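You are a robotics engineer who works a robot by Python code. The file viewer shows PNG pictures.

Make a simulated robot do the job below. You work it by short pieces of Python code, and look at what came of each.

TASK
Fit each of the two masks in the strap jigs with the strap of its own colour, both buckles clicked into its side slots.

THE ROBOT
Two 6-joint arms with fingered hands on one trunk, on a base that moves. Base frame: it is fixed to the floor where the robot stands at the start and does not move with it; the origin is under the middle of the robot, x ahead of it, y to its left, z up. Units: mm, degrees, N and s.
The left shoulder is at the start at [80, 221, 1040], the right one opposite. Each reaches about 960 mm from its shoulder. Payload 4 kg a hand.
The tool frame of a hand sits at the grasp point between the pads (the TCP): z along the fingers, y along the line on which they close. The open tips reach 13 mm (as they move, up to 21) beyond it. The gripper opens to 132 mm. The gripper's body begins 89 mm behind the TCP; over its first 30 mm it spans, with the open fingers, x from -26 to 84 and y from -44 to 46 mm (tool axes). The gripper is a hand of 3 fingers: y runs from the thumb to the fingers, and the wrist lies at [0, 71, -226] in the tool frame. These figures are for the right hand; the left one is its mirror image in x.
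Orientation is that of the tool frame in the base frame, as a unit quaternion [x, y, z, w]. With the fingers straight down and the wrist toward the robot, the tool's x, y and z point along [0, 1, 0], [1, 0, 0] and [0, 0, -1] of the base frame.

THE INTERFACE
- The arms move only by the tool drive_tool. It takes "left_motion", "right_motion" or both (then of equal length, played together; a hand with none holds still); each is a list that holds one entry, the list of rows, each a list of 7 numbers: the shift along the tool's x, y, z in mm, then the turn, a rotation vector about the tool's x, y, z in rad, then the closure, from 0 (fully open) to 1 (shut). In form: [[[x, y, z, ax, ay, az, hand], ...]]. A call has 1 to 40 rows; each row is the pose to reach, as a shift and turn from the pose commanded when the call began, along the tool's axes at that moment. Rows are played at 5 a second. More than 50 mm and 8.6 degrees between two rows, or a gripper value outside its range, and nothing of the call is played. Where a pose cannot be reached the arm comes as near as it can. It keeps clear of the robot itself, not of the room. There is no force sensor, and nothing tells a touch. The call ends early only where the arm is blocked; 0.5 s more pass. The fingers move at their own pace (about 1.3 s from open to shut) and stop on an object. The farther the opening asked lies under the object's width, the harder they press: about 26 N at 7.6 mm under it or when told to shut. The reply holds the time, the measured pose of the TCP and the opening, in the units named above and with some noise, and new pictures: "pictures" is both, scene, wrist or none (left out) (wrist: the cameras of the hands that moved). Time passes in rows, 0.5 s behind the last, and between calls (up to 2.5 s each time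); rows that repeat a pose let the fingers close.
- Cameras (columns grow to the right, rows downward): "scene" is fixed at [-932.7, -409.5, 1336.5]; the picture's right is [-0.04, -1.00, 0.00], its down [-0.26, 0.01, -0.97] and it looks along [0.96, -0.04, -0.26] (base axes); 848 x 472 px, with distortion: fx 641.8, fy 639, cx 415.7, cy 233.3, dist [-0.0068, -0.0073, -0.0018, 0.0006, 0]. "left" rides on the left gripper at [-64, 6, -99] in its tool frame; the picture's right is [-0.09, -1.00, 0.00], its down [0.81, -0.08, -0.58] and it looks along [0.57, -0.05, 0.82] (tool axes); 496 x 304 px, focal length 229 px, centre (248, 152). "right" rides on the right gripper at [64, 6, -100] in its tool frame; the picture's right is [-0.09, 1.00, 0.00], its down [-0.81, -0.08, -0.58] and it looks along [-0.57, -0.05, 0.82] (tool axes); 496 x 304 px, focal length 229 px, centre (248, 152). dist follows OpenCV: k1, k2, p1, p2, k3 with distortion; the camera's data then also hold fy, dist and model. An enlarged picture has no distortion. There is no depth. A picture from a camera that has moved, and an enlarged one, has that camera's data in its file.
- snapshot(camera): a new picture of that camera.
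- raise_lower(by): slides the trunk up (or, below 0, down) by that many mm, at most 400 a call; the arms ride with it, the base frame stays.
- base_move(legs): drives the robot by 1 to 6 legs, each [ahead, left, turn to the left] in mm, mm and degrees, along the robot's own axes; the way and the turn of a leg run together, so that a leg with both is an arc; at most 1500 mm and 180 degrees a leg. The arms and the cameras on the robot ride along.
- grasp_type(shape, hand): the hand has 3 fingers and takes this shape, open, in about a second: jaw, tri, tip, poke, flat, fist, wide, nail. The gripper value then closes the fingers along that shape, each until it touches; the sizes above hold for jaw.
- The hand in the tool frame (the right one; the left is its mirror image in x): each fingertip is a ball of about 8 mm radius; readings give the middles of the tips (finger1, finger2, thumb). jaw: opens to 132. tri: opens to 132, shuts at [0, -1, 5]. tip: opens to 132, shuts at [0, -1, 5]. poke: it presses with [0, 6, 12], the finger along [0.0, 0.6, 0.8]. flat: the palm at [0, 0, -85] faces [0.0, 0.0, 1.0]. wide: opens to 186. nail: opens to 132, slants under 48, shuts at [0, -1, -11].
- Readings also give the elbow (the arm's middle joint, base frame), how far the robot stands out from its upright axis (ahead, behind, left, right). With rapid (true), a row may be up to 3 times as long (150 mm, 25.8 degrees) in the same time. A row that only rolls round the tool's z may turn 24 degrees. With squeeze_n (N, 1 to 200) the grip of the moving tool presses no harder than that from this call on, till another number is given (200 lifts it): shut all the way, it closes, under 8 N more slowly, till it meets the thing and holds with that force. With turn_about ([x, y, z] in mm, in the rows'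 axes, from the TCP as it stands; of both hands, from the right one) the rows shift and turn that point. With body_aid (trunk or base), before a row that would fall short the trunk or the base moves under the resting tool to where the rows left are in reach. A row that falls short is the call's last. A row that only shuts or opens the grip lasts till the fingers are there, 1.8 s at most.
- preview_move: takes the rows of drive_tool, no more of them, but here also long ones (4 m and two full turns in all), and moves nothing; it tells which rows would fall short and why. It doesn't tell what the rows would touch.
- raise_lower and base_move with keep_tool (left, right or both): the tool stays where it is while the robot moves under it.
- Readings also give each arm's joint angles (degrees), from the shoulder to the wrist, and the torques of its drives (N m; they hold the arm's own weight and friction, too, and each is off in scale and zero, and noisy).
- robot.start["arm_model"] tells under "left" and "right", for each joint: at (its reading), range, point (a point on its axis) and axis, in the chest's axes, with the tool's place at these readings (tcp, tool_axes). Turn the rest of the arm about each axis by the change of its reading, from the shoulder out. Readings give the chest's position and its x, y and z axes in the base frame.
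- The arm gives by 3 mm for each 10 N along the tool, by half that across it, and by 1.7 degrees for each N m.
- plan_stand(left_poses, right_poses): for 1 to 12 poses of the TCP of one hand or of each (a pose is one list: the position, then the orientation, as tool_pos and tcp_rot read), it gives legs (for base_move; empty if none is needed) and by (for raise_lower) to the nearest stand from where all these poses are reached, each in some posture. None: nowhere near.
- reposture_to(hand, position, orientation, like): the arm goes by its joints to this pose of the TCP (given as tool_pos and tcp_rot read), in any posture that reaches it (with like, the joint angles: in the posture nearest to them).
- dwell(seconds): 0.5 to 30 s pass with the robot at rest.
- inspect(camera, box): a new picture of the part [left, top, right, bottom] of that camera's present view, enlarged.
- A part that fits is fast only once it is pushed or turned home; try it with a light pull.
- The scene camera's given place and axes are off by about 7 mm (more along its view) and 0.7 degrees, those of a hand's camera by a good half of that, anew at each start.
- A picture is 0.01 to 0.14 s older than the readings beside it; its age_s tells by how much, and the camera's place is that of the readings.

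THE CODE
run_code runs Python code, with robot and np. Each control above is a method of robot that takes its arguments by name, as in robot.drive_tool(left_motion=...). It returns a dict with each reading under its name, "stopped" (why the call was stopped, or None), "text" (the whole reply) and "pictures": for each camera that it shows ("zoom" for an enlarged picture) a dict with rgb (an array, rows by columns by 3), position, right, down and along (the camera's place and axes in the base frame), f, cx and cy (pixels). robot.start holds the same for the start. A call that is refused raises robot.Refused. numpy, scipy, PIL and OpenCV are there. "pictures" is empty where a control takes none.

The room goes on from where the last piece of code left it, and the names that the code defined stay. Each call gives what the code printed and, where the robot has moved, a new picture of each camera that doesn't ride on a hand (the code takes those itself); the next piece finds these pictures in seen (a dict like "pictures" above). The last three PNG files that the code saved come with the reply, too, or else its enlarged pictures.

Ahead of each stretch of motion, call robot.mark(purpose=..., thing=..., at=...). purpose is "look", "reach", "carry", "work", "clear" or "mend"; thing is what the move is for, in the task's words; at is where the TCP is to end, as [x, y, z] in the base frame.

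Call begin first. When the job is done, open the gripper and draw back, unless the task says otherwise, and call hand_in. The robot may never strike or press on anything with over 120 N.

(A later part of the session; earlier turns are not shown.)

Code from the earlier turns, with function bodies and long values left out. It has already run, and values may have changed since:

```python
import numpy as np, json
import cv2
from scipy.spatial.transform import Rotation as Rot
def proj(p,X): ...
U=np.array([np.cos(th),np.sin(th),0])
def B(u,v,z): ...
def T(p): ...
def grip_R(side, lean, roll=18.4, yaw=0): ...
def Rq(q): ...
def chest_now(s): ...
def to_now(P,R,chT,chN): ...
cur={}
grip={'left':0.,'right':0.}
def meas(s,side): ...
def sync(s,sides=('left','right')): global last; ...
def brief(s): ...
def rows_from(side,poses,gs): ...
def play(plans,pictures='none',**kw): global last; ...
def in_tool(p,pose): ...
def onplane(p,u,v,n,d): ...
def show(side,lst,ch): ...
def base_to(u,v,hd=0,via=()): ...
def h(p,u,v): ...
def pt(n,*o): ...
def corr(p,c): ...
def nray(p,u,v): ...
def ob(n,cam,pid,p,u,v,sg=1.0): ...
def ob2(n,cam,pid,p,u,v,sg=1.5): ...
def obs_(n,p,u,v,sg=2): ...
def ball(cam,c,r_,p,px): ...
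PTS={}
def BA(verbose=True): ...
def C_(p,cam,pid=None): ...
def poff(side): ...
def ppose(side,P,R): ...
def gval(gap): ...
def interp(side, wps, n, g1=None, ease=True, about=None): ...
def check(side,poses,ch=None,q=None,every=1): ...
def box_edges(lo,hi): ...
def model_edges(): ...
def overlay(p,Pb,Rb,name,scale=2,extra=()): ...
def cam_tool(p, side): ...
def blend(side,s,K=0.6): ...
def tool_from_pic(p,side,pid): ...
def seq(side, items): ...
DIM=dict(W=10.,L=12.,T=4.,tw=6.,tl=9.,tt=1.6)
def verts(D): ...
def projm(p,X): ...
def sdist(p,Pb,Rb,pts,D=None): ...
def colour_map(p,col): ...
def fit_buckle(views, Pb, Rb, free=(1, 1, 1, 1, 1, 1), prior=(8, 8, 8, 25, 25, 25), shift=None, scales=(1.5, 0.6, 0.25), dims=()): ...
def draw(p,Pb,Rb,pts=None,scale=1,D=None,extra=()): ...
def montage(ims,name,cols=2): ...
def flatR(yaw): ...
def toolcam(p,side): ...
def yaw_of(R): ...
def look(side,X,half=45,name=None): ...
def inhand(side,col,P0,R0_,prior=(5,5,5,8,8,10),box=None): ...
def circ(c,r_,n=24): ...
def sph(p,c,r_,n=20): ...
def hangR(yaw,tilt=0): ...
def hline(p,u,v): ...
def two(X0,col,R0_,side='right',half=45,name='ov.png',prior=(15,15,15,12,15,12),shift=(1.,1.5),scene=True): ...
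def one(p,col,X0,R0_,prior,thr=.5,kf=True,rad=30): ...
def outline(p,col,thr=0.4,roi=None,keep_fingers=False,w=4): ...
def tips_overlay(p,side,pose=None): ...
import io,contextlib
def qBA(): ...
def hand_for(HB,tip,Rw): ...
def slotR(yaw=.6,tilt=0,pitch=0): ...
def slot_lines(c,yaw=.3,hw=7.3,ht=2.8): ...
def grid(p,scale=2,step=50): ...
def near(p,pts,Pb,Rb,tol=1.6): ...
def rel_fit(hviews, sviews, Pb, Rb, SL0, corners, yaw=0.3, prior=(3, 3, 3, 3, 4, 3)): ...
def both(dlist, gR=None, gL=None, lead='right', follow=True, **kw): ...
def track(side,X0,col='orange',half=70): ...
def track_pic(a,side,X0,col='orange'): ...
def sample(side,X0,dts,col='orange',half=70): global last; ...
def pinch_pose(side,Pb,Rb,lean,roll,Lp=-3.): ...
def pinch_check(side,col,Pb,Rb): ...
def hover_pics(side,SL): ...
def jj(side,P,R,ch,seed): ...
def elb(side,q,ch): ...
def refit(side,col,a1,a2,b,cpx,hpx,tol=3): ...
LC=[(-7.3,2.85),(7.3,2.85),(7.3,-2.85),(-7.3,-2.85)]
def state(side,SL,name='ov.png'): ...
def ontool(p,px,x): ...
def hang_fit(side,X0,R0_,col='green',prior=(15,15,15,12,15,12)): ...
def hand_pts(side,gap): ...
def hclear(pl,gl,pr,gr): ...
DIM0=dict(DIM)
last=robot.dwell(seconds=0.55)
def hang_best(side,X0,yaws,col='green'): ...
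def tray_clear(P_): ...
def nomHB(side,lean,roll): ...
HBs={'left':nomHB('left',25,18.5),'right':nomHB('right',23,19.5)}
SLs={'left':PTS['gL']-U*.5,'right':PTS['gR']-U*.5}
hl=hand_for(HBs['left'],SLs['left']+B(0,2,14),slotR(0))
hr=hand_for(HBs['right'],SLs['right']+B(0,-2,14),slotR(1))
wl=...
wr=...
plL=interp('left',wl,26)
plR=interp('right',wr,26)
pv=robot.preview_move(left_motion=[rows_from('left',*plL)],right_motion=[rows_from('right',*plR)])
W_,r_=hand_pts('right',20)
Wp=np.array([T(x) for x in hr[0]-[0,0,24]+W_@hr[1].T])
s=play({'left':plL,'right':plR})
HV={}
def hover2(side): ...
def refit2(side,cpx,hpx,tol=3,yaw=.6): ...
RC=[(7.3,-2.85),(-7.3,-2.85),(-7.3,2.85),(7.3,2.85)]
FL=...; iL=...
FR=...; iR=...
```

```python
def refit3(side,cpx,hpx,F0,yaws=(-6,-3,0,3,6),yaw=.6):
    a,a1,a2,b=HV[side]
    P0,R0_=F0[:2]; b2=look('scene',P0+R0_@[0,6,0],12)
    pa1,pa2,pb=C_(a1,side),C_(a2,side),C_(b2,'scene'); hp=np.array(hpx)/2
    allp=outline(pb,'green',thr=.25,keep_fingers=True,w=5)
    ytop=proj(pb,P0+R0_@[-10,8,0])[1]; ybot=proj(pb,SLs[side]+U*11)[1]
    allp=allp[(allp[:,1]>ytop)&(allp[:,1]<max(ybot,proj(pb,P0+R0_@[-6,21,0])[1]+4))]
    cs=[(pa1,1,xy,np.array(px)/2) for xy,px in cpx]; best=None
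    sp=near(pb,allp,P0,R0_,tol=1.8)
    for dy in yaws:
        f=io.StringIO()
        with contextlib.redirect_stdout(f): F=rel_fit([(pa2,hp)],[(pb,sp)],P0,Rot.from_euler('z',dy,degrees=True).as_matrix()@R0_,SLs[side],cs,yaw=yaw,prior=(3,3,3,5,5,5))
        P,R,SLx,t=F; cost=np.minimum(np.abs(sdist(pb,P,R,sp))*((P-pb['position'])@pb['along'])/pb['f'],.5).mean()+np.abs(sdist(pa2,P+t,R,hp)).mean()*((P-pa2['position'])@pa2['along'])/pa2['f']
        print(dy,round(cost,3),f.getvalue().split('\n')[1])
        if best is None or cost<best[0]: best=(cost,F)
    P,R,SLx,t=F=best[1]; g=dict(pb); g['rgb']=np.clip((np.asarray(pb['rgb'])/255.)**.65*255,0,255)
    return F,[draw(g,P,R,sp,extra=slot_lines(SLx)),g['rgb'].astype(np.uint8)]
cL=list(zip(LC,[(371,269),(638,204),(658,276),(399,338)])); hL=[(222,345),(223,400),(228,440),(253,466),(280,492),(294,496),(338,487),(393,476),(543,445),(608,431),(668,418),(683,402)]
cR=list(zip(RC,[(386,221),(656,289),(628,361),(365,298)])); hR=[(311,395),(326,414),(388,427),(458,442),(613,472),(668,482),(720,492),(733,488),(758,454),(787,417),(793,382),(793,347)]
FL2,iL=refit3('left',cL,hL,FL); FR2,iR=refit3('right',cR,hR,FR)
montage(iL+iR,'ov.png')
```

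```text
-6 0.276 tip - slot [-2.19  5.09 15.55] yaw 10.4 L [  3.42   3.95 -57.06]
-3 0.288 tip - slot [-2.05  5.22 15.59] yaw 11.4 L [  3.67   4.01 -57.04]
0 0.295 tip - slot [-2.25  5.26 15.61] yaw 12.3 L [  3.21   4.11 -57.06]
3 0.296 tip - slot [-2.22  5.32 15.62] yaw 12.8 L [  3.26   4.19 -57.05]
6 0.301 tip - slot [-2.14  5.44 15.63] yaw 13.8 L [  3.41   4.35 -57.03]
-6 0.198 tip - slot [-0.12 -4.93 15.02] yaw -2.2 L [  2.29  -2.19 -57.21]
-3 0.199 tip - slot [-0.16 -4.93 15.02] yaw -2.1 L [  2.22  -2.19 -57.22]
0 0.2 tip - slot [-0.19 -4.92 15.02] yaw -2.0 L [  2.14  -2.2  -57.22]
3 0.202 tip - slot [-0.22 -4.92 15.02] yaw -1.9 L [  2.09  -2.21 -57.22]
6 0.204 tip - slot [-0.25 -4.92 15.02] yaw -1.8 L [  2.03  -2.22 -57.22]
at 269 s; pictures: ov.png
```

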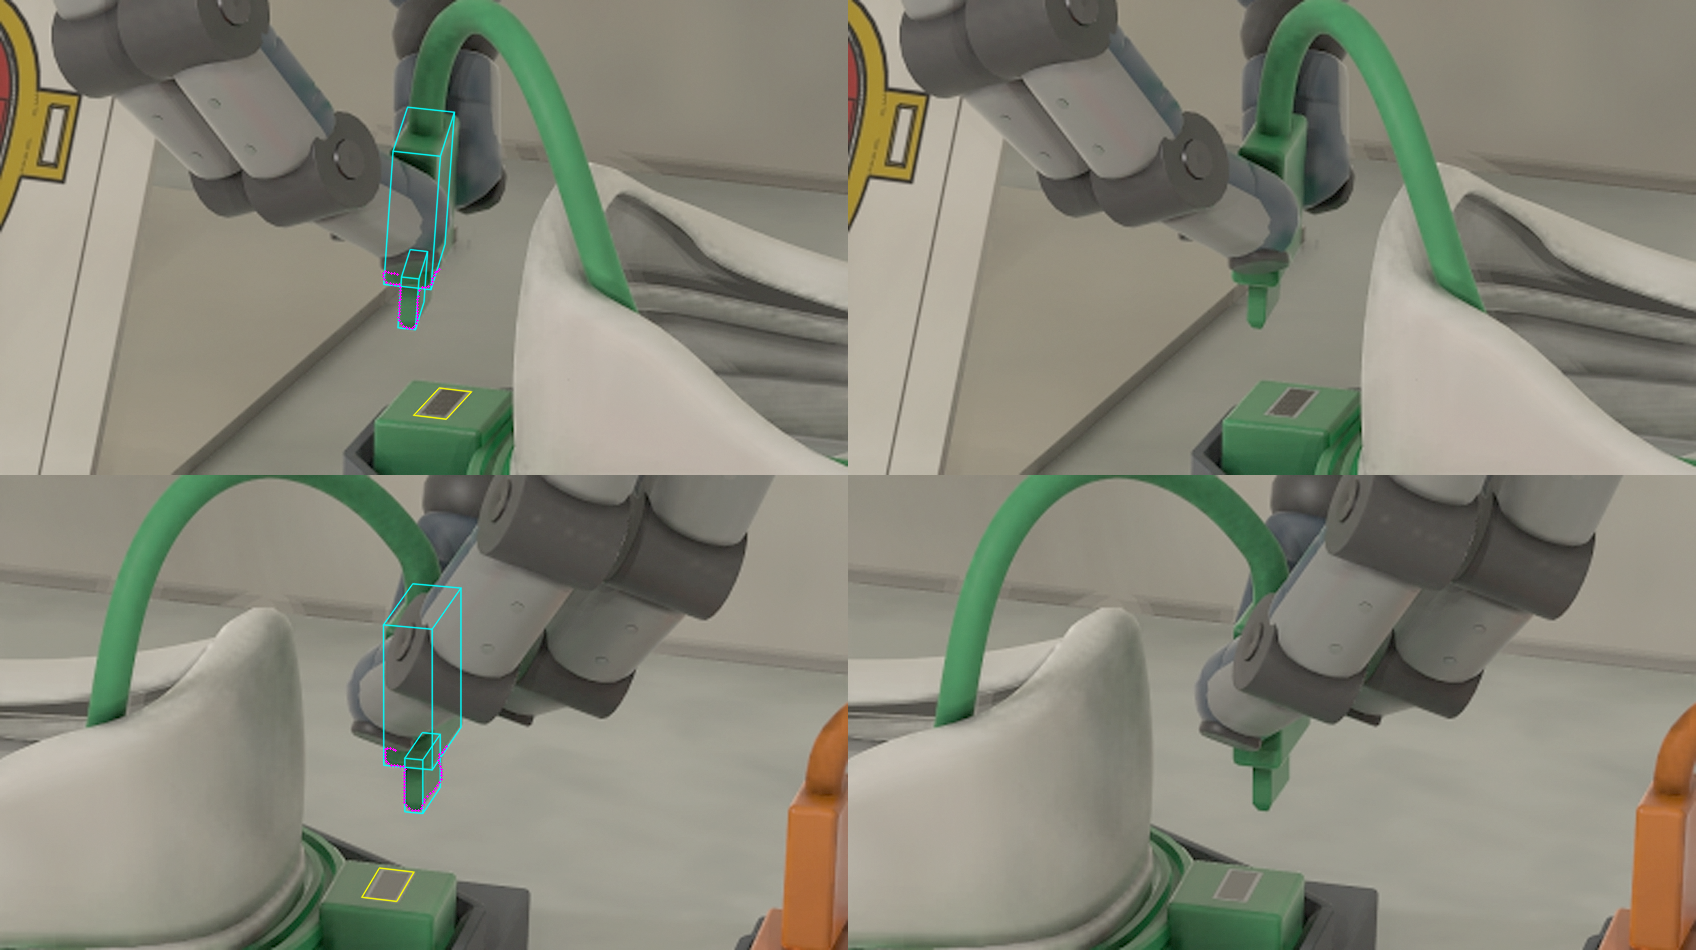

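```python
Fs={'left':FL,'right':FR2}; tg={}
for sd,F in Fs.items():
    pc,Rc_=cur[sd]; HBs[sd]=(Rc_.T@(F[0]-pc),Rc_.T@F[1]); SLs[sd]=F[2]
    tg[sd]=hand_for(HBs[sd],SLs[sd]+[0,0,3],slotR(1.5 if sd=='left' else .6))
    check(sd,[tg[sd]]); q=check(sd,[(tg[sd][0]-[0,0,18],tg[sd][1])])
pl={sd:interp(sd,[tg[sd]],4) for sd in tg}
pv=robot.preview_move(left_motion=[rows_from('left',pl['left'][0]+[(tg['left'][0]-[0,0,18],tg['left'][1])],[1]*5)]); print(pv['text'][:200])
if 'every row' in pv['text']:
    robot.mark(purpose='carry',thing='green strap: both buckles over their slots',at=tg['right'][0].tolist())
    s=play(pl); brief(s)
    montage(hover2('left')+hover2('right'),'ov.png')
    montage([grid(HV[sd][i]) for sd in ('left','right') for i in (1,2)],'ov1.png')
```

```text
left q min [ -23.   20.   71.   19.  -40. -169.    0.] max [ -23.   20.   71.   19.  -40. -169.    0.] end [ -23.   20.   71.   19.  -40. -169.    0.]
left q min [ -23.   20.   67.   20.  -37. -170.    0.] max [ -23.   20.   67.   20.  -37. -170.    0.] end [ -23.   20.   67.   20.  -37. -170.    0.]
right q min [ 19.  33.  51.  51. -75. 127.   0.] max [ 19.  33.  51.  51. -75. 127.   0.] end [ 19.  33.  51.  51. -75. 127.   0.]
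right q min [ 19.  34.  46.  52. -72. 124.   0.] max [ 19.  34.  46.  52. -72. 124.   0.] end [ 19.  34.  46.  52. -72. 124.   0.]
every row is in reach
left fingertips at the last pose, as now bent (base frame): [[649.0, -528.0, 794.0], [620.0, -532.0, 800.0], [650.0, -545.0, 799.0]]
left err [-0.46 -0.51 -0.71] 0.22 deg
right err [-0.19  0.53 -0.06] 0.24 deg
left uvz [ 790.82 -264.82  819.  ] gap 7.7 q [-22.8, 19.4, 0.0, 72.0, 18.3, -40.5, -168.0] tips [[-12.8, 0.1, 2.0], [11.8, 16.8, 5.1], [-0.5, -13.1, 4.2]]
right uvz [ 791.37 -452.33  820.8 ] gap 8.1 q [19.2, 32.1, 0.0, 53.1, 51.4, -74.9, 127.7] tips [[12.6, -3.3, 1.7], [-11.5, 15.6, 5.1], [0.4, -13.0, 2.8]]
t 270.5 stopped None base [158.9, -129.3, -31.3] chest [166.8, -133.6, 1383.2]
at 270 s; pictures: scene, ov.png, ov1.png
```

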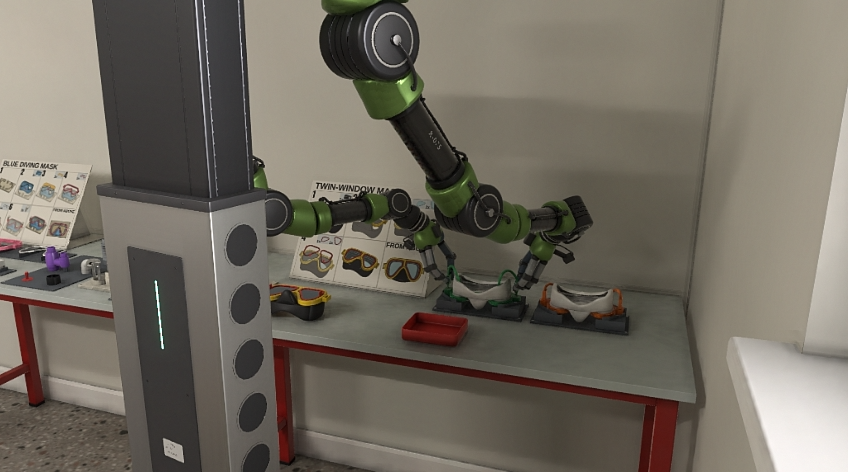

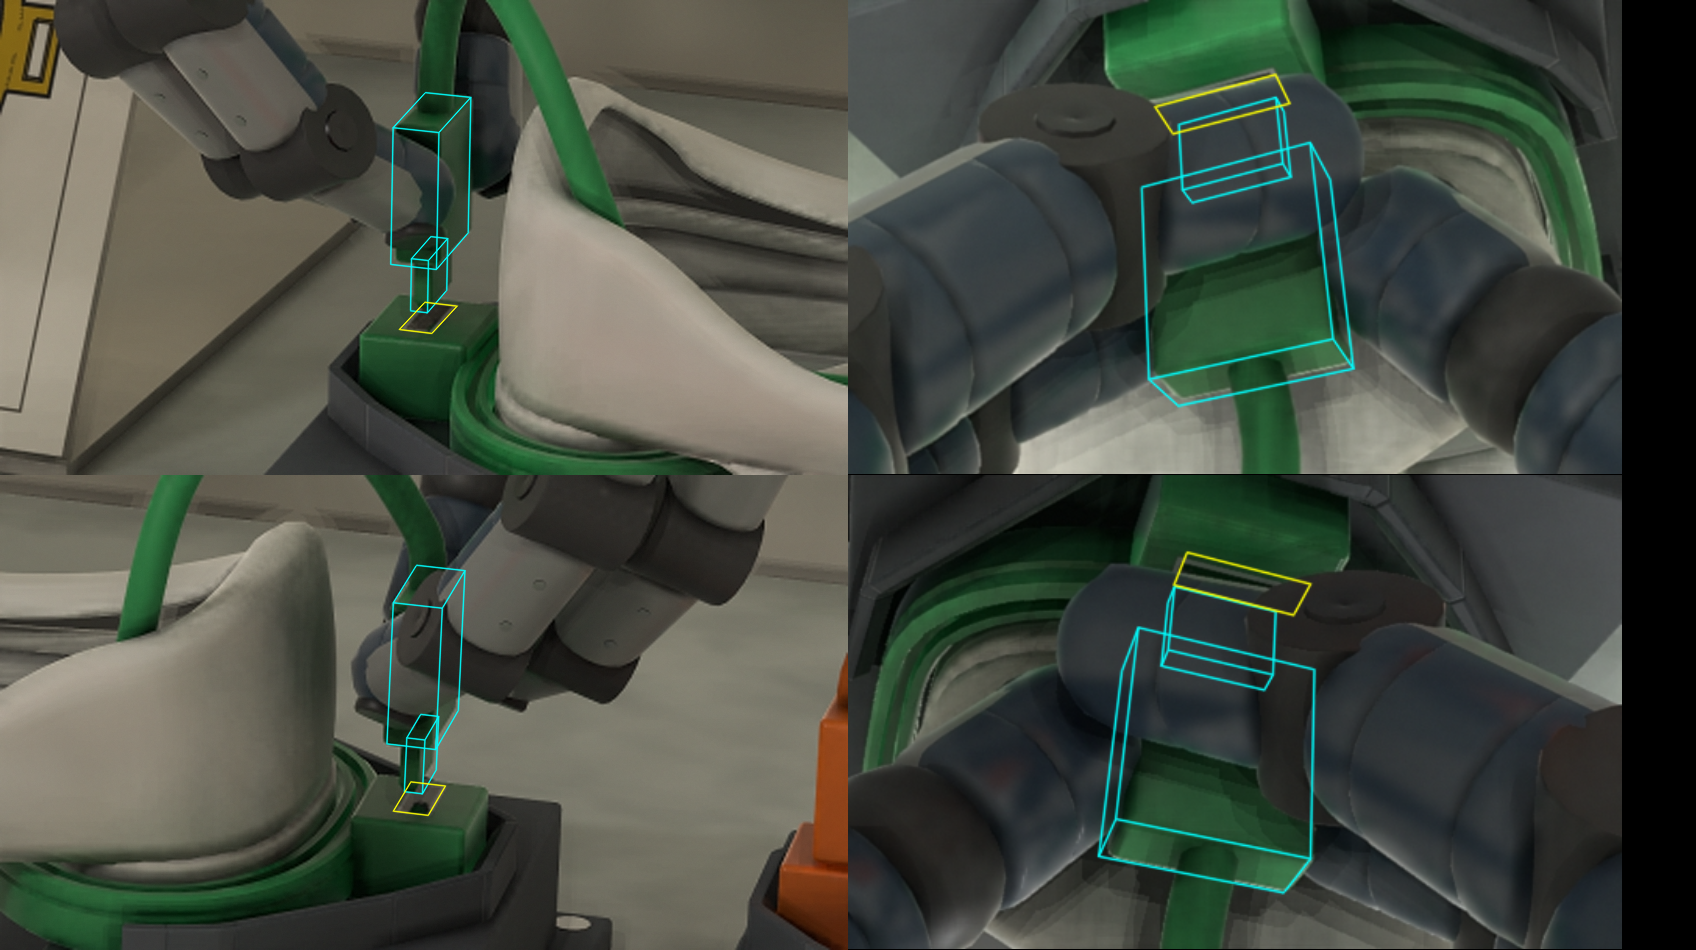

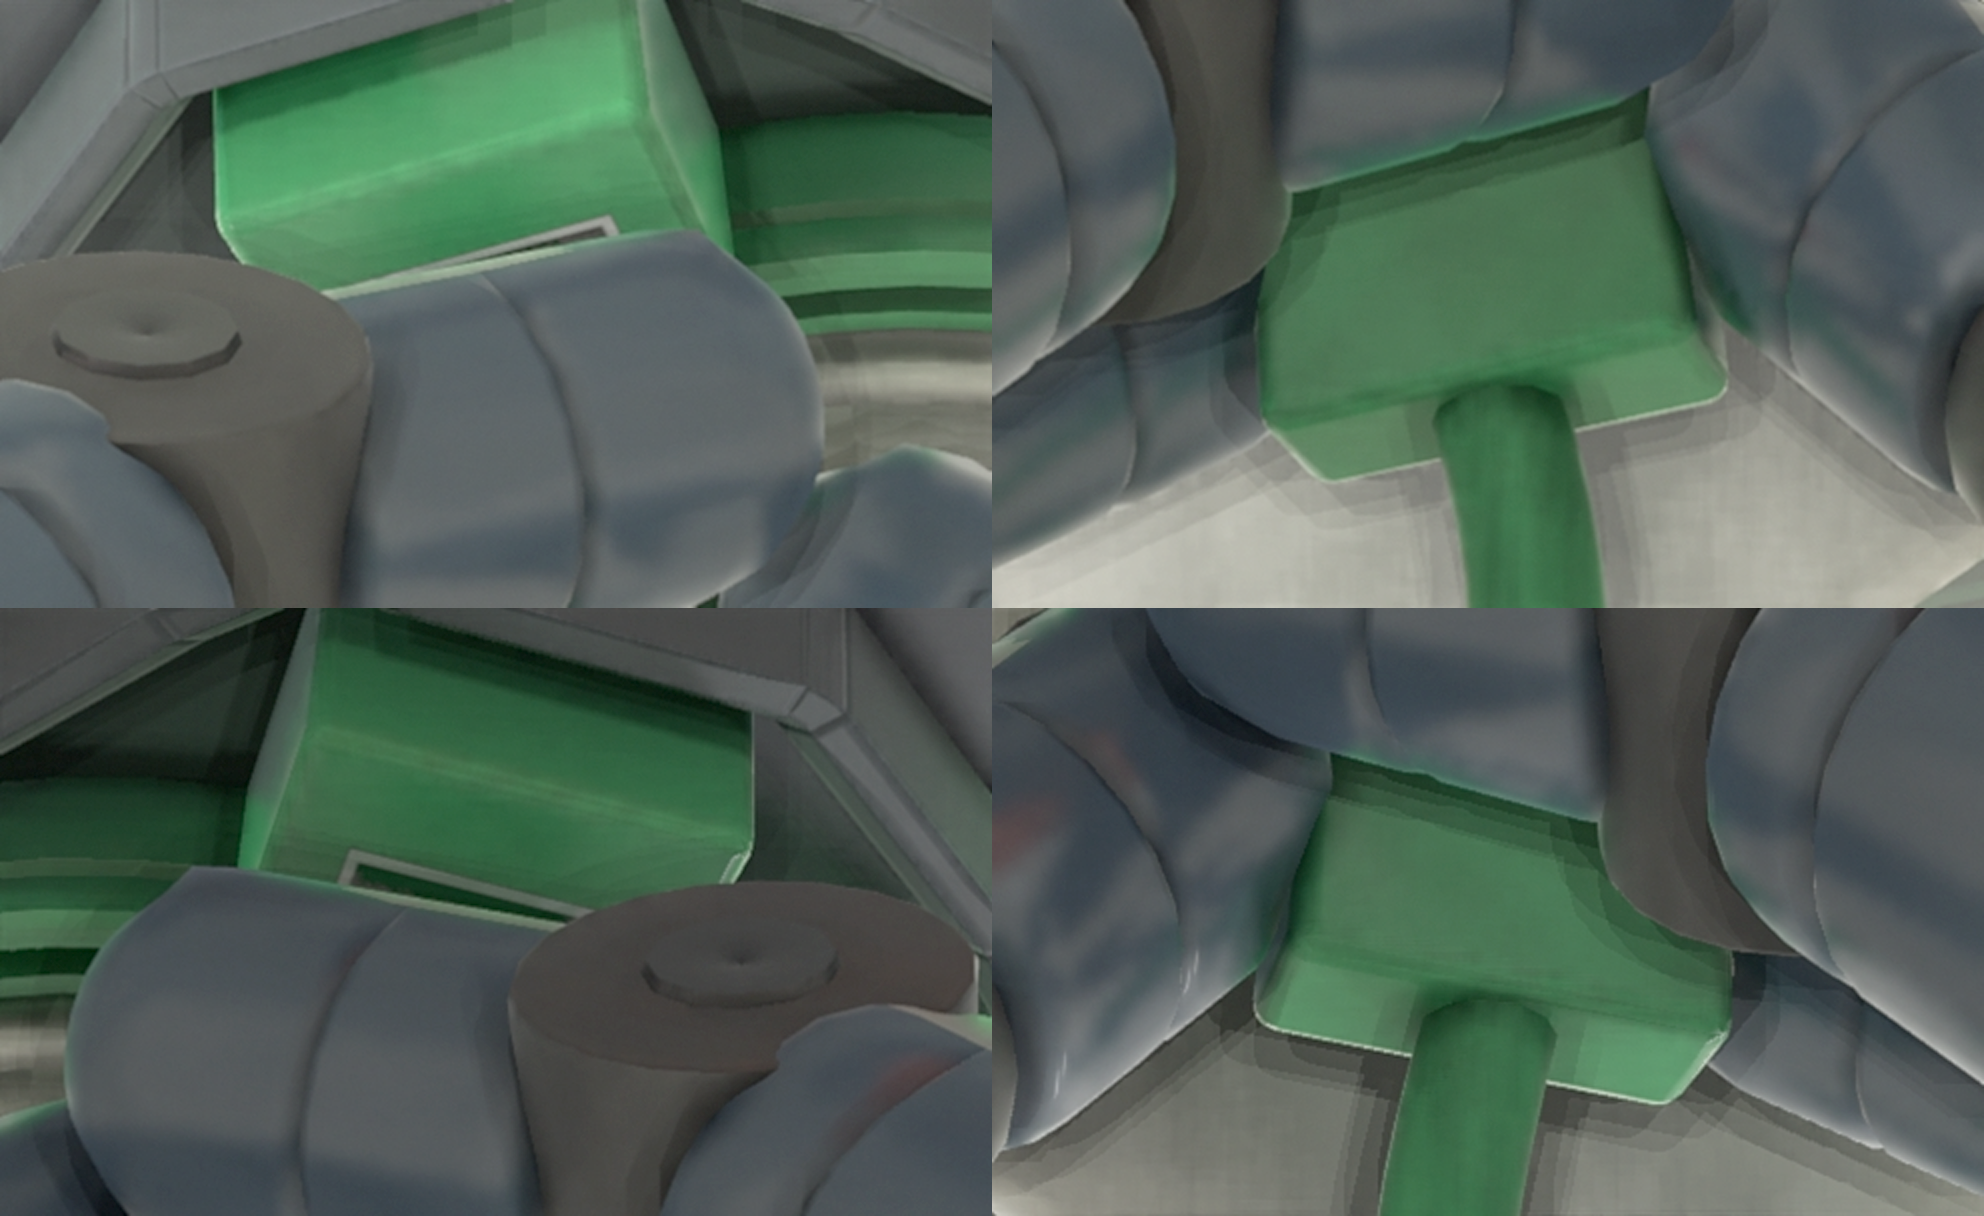

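```python
cL=[((7.3,2.85),(611,214))]; hL=[(267,330),(268,385),(273,425),(298,450),(326,476),(340,481),(388,471),(443,460),(593,429),(658,415),(720,401),(735,386)]
cR=[((7.3,-2.85),(350,241))]; hR=[(263,397),(278,419),(348,433),(413,447),(563,477),(618,488),(666,497),(680,493),(708,460),(737,420),(741,387),(742,352)]
FL,iL=refit2('left',cL,hL,tol=1.5); FR,iR=refit2('right',cR,hR,tol=1.5)
ims=[]
for sd,F in (('left',FL),('right',FR)):
    z=look('scene',SLs[sd]+[0,0,6],12); p=C_(z,'scene'); p['rgb']=np.clip((np.asarray(p['rgb'])/255.)**.65*255,0,255)
    c=proj(p,SLs[sd]+[0,0,12]); x0,y0=int(c[0]-90),int(c[1]-110)
    for im_ in (draw(p,F[0],F[1],extra=slot_lines(F[2],.6),scale=4),draw(p,None,None,scale=4)): ims.append(im_[4*y0:4*y0+880,4*x0:4*x0+720][::2,::2].repeat(1,0))
montage([cv2.resize(i,None,fx=1.3,fy=1.3) for i in ims],'ov.png',4)
```

```text
inl ['12/12', '72/92'] corner res [-0.01 -0.02] t [-0.21 -0.75 -1.85] slot [ 786.03 -270.86  792.44]
tip - slot [ 1.08 -0.24  2.84] yaw 0.8 L [ -0.42  -0.63 -57.29]
inl ['12/12', '72/86'] corner res [-0.01 -0.02] t [-0.32 -0.74 -1.78] slot [ 786.14 -270.83  792.4 ]
tip - slot [ 1.08 -0.26  2.83] yaw 0.7 L [ -0.46  -0.72 -57.29]
inl ['12/12', '55/76'] corner res [-0.01  0.03] t [0.35 0.76 0.46] slot [ 788.35 -447.73  792.44]
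tip - slot [0.19 1.13 2.7 ] yaw 1.2 L [ -0.12   1.39 -57.28]
inl ['12/12', '55/74'] corner res [-0.01  0.02] t [0.23 0.77 0.44] slot [ 788.46 -447.7   792.41]
tip - slot [0.06 1.15 2.7 ] yaw 1.7 L [ -0.35   1.35 -57.28]
at 270 s; pictures: ov.png
```

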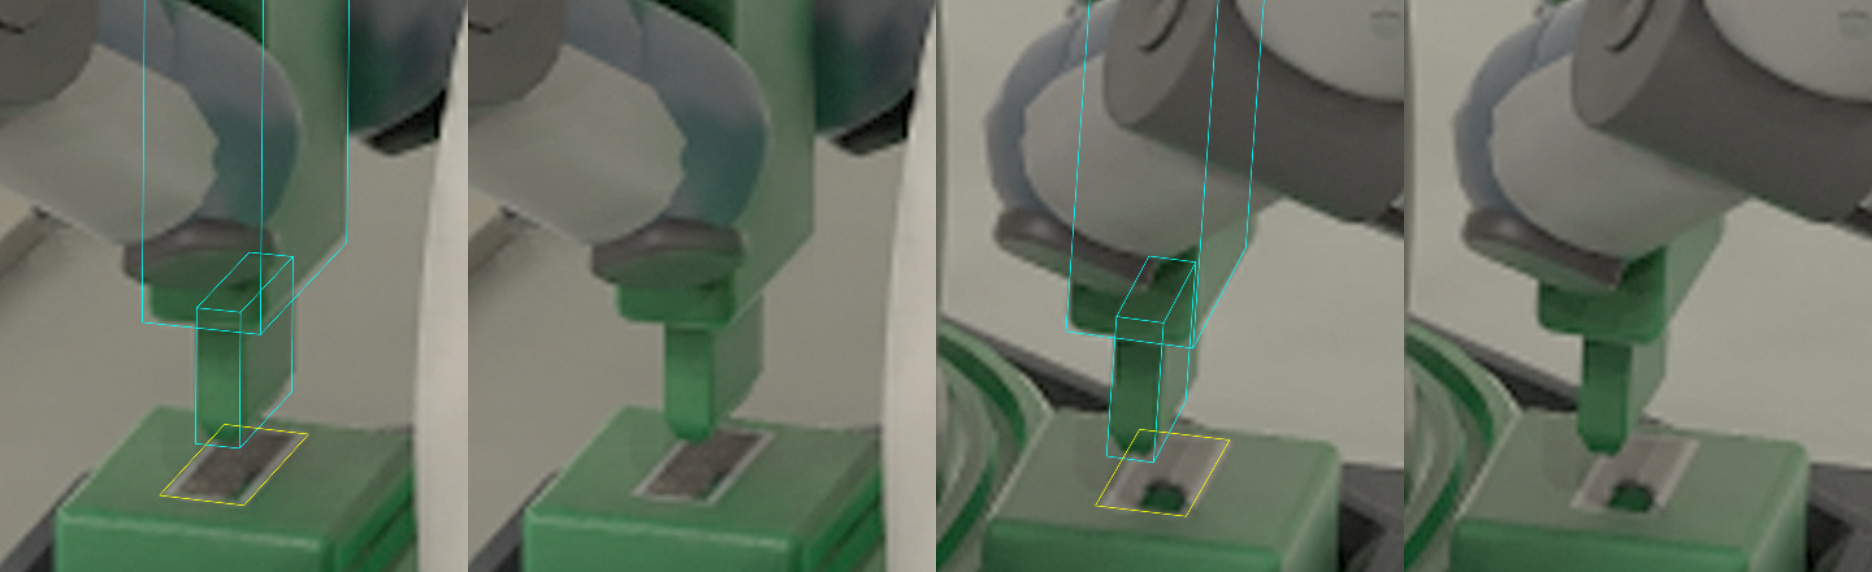

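```python
for sd,F in (('left',FL),('right',FR)):
    pc,Rc_=cur[sd]; HBs[sd]=(Rc_.T@(F[0]-pc),Rc_.T@F[1]); SLs[sd]=F[2]
def shift2(dl,dr,gL=None,gR=None):
    return play({sd:([(cur[sd][0]+B(*d),cur[sd][1]) for d in ds],g or [grip[sd]]*len(ds)) for sd,ds,g in (('left',dl,gL),('right',dr,gR))})
def state2(name='ov.png'):
    ims=[]
    for sd in ('left','right'):
        z=look('scene',SLs[sd]+[0,0,12],16); p=C_(z,'scene'); p['rgb']=np.clip((np.asarray(p['rgb'])/255.)**.7*255,0,255)
        ims+=[draw(p,SLs[sd]+[0,0,11.9],slotR(.6)),draw(p,None,None)]
    montage(ims,name); return ims
robot.mark(purpose='work',thing='green strap: both buckles into their slots',at=(cur['right'][0]-[0,0,17]).tolist())
s=shift2([(-1,.25,-.6),(-1,.25,-2),(-1,.25,-4.5),(-1,.25,-7)],[(0,-1.1,-.6),(0,-1.1,-2),(0,-1.1,-4.5),(0,-1.1,-7)]); brief(s)
i0=state2()
```

```text
left err [ 1.35 -1.73  0.09] 0.22 deg
right err [-0.07 -0.05 -0.66] 0.35 deg
left uvz [ 791.63 -265.8   812.8 ] gap 7.7 q [-22.8, 19.6, 0.0, 70.5, 18.9, -39.2, -168.8] tips [[-12.8, 0.1, 2.0], [11.8, 16.8, 5.1], [-0.5, -13.1, 4.2]]
right uvz [ 791.48 -454.01  813.2 ] gap 8.1 q [19.3, 32.6, 0.0, 51.2, 51.7, -74.1, 126.4] tips [[12.6, -3.3, 1.7], [-11.5, 15.6, 5.1], [0.4, -13.0, 2.8]]
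t 271.7 stopped None base [158.9, -129.3, -31.3] chest [166.6, -133.5, 1383.2]
at 272 s; pictures: scene, ov.png
```

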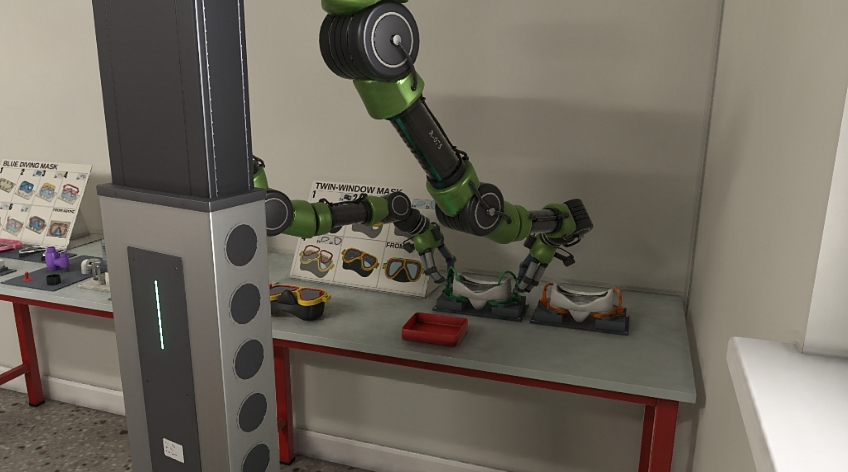

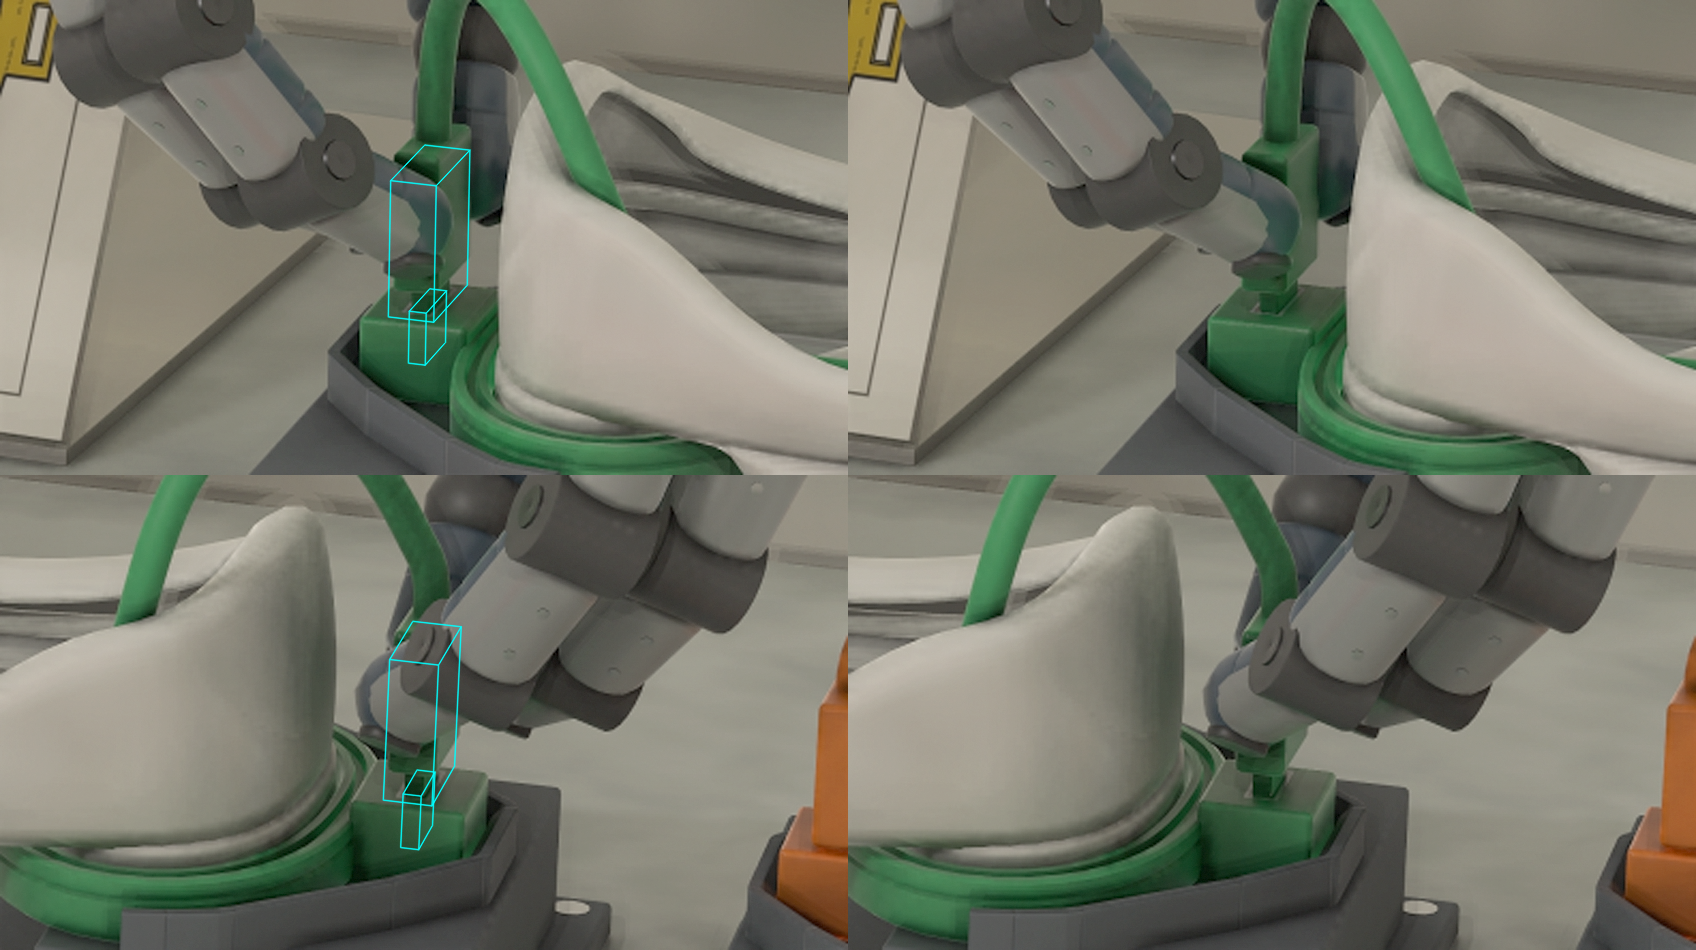

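```python
ds=[(0,.3,-3),(0,.3,-5.5),(0,.3,-8),(0,.3,-10),(0,.3,-10)]
s=shift2(ds,ds); brief(s)
i1=state2()
```

```text
left err [ 0.33 -1.35  3.19] 0.19 deg
right err [-0.16  0.16  3.84] 0.49 deg
left uvz [ 790.61 -265.12  805.9 ] gap 8.1 q [-22.7, 19.8, 0.0, 68.9, 19.7, -37.9, -169.6] tips [[-12.8, 0.1, 2.0], [11.8, 16.8, 5.1], [-0.5, -13.1, 4.2]]
right uvz [ 791.39 -453.5   807.7 ] gap 8.4 q [19.3, 33.3, 0.0, 48.6, 52.3, -73.0, 124.9] tips [[12.6, -3.3, 1.7], [-11.5, 15.6, 5.1], [0.4, -13.0, 2.8]]
t 273.0 stopped None base [158.9, -129.3, -31.3] chest [164.6, -131.6, 1383.1]
at 273 s; pictures: scene, ov.png
```

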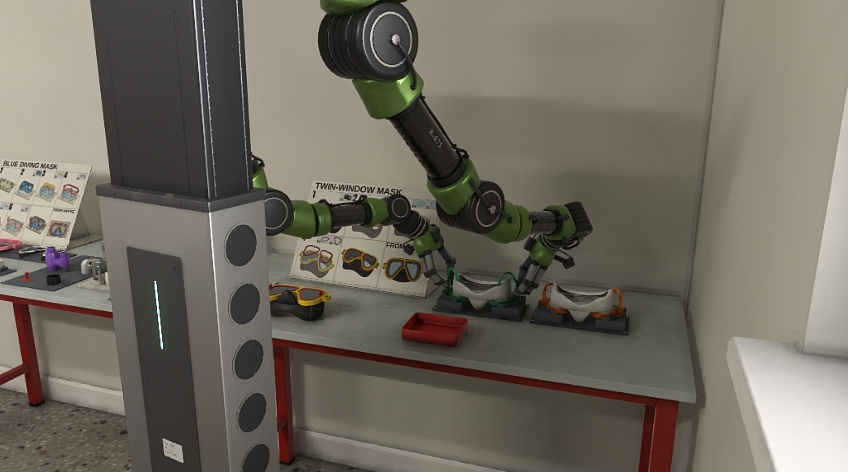

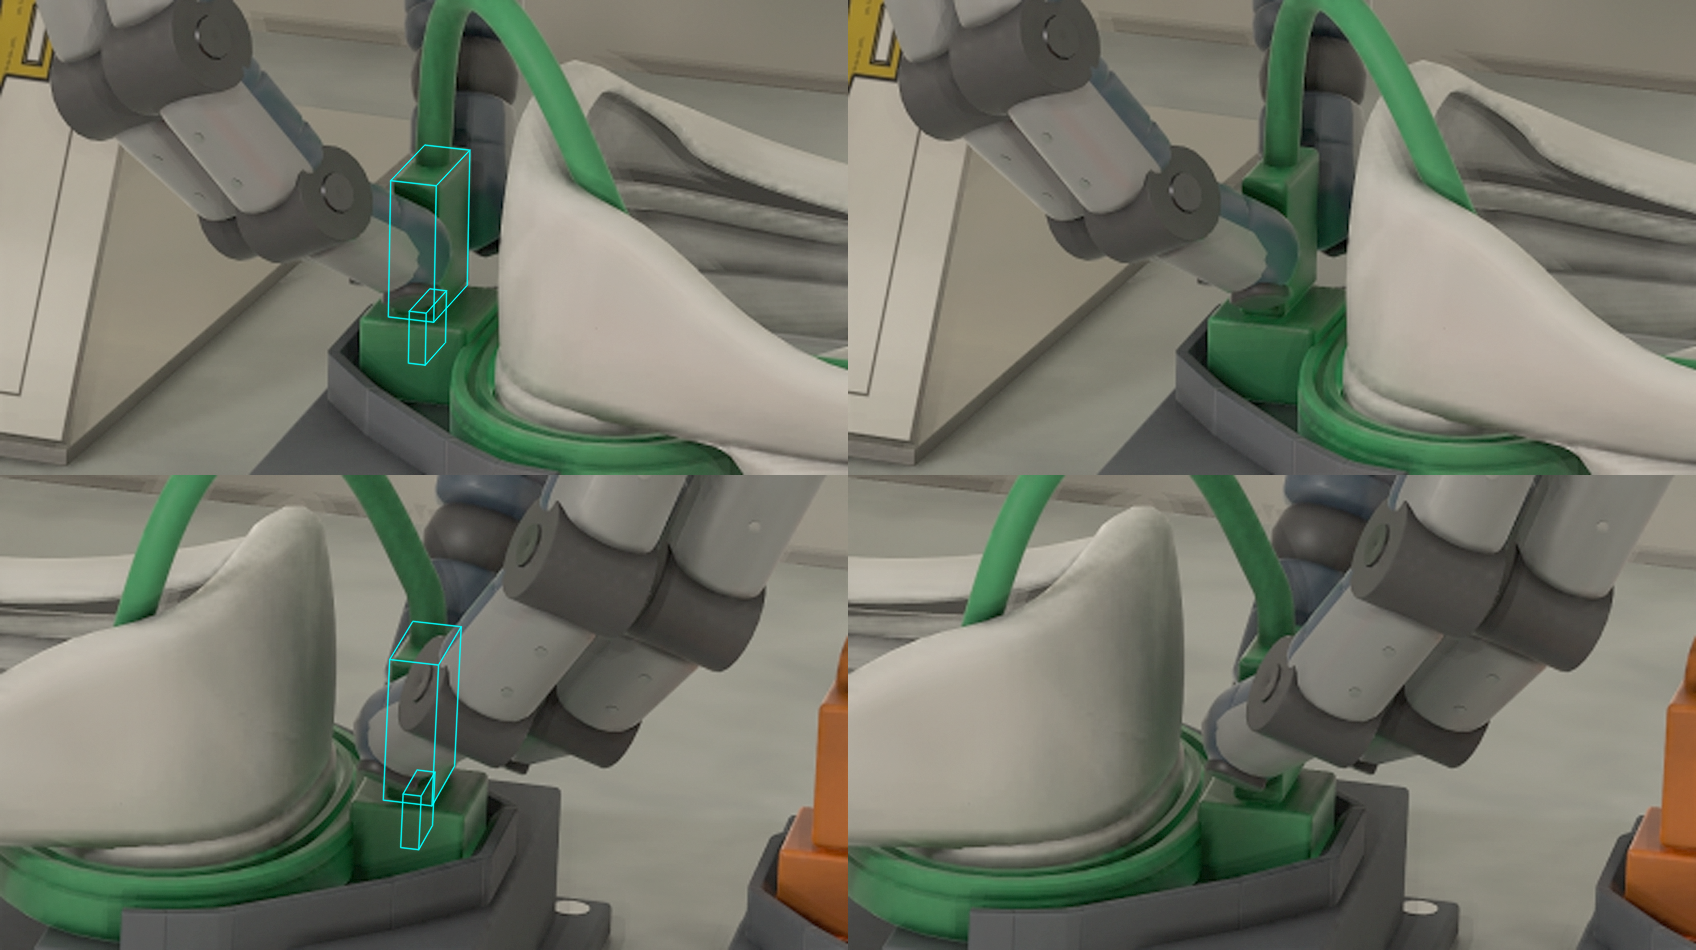

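```python
robot.mark(purpose='work',thing='green strap: press both buckles home, then a light pull',at=(cur['right'][0]+[0,0,7.5]).tolist())
ds=[(0,0,-1.5),(0,0,-1.5),(0,0,2),(0,0,5.5),(0,0,7.5)]
s=shift2(ds,ds); brief(s)
i2=state2('ov0.png'); montage([i1[1],i2[1],i1[3],i2[3]],'ov.png')
```

```text
left err [ 0.63 -1.02 -0.71] 0.31 deg
right err [-0.64  0.29 -1.06] 0.4 deg
left uvz [ 790.91 -264.79  809.5 ] gap 8.1 q [-22.9, 19.4, 0.0, 70.3, 18.8, -38.9, -168.8] tips [[-12.8, 0.1, 2.0], [11.8, 16.8, 5.1], [-0.5, -13.1, 4.2]]
right uvz [ 790.91 -453.37  810.3 ] gap 8.2 q [19.3, 32.5, 0.0, 50.8, 51.8, -73.8, 126.1] tips [[12.6, -3.3, 1.7], [-12.5, 16.8, 4.7], [0.4, -13.0, 2.8]]
t 274.5 stopped None base [159.0, -129.4, -31.3] chest [166.6, -133.4, 1382.7]
at 275 s; pictures: scene, ov0.png, ov.png
```

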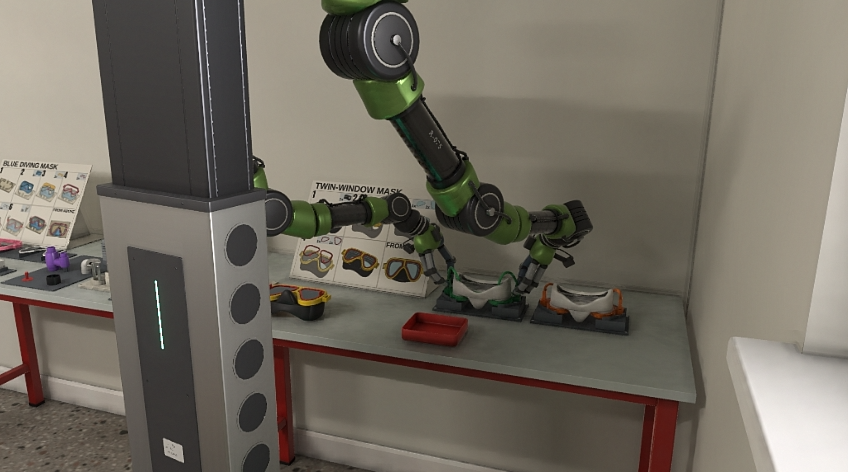

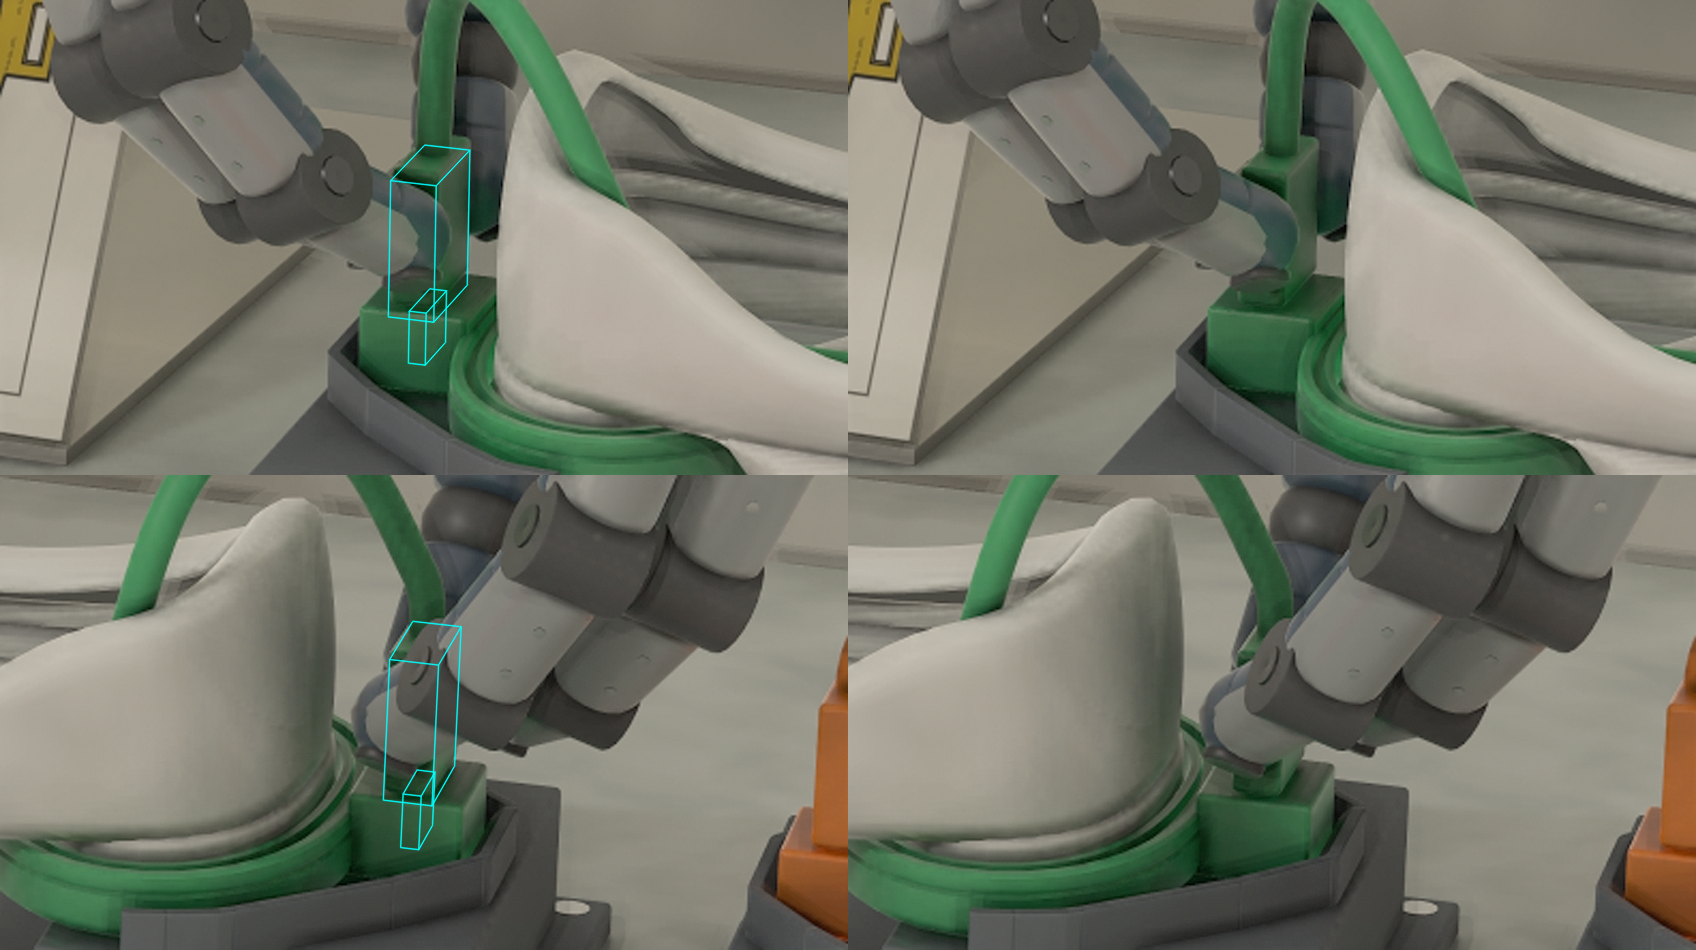

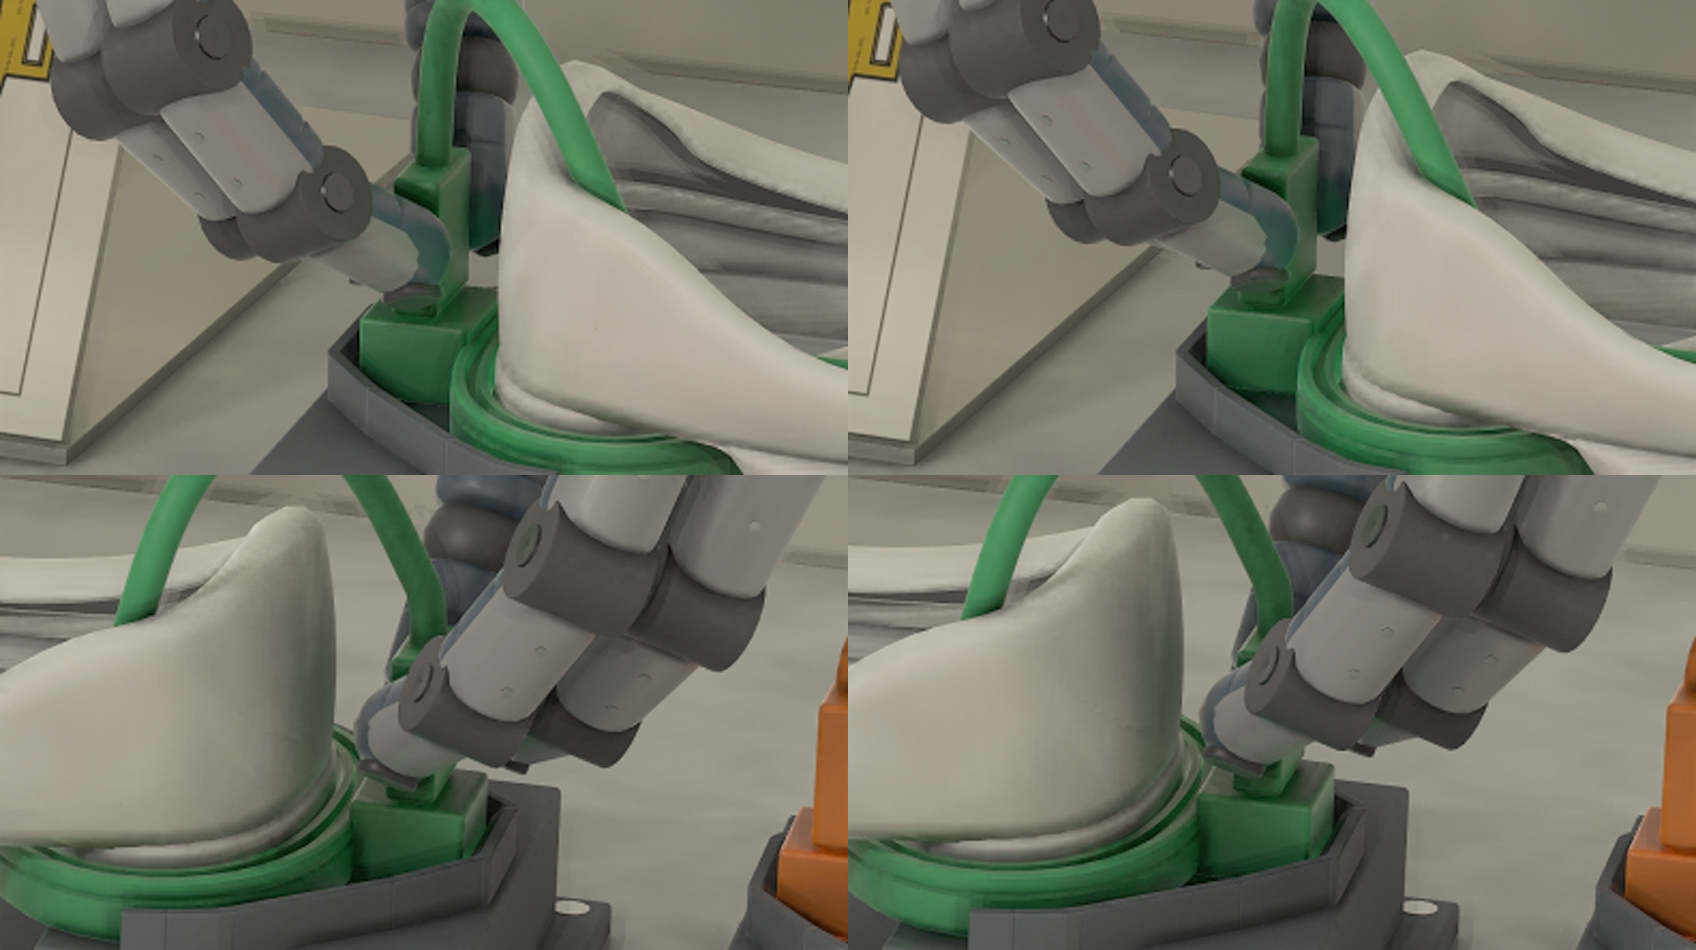

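```python
g40=gval(40)
robot.mark(purpose='clear',thing='green strap and mask',at=(cur['right'][0]-cur['right'][1][:,2]*60).tolist())
ds=[(0,0,-2.5),(0,0,-4.5),(0,0,-4.5),(0,0,-3.5),(0,0,-3.5)]
s=shift2(ds,ds,[1,1,g40,g40,g40],[1,1,g40,g40,g40]); brief(s)
pL,RL=cur['left']; pR,RR=cur['right']
plL=interp('left',[(pL-RL[:,2]*55,RL),(pL-RL[:,2]*95+B(-25,0,15),grip_R('left',-25,18.5,0))],9,gval(60))
plR=interp('right',[(pR-RR[:,2]*55,RR),(pR-RR[:,2]*95+B(-25,0,15),RR)],9,gval(60))
check('left',plL[0]); check('right',plR[0])
s=play({'left':plL,'right':plR}); brief(s)
i3=state2(); z=look('scene',B(787,-480,810),115,'z.png')
```

```text
left err [ 0.54 -0.52  0.59] 0.31 deg
right err [-0.16  0.69 -0.06] 0.4 deg
left uvz [ 790.82 -264.29  807.3 ] gap 39.8 q [-22.7, 19.5, 0.0, 69.6, 19.3, -38.3, -169.3] tips [[-12.2, 28.5, 5.6], [12.2, 28.0, 4.7], [-0.2, -29.0, 3.7]]
right uvz [ 791.4  -452.96  807.8 ] gap 39.3 q [19.3, 32.8, 0.0, 49.6, 52.0, -73.3, 125.4] tips [[12.4, 27.7, 5.1], [-12.4, 29.2, 5.5], [0.1, -29.0, 3.5]]
t 276.8 stopped None base [158.9, -129.3, -31.3] chest [166.6, -133.4, 1382.8]
left q min [ -22.   13.   70.    7.  -57. -170.    0.] max [ -20.   20.   96.   20.  -39. -158.    0.] end [ -22.   13.   96.    7.  -57. -158.    0.]
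right q min [ 20.  33.  48.  50. -88. 125.   0.] max [ 24.  35.  67.  52. -74. 136.   0.] end [ 24.  33.  67.  50. -88. 136.   0.]
left err [ 0.58 -0.61 -1.17] 0.36 deg
right err [-1.44 -0.95 -0.8 ] 0.42 deg
left uvz [ 773.07 -219.58  904.  ] gap 59.5 q [-22.1, 12.8, 0.0, 96.2, 7.3, -56.7, -158.7] tips [[-12.0, 38.0, 4.7], [11.1, 38.1, 4.4], [0.5, -38.9, 3.9]]
right uvz [ 771.26 -494.63  908.  ] gap 58.8 q [23.8, 31.9, 0.0, 68.0, 50.3, -87.7, 136.2] tips [[12.1, 36.6, 5.8], [-11.7, 37.7, 5.7], [0.3, -38.8, 3.5]]
t 279.0 stopped None base [158.9, -129.3, -31.3] chest [166.1, -133.2, 1382.7]
at 279 s; pictures: scene, ov.png, z.png
```

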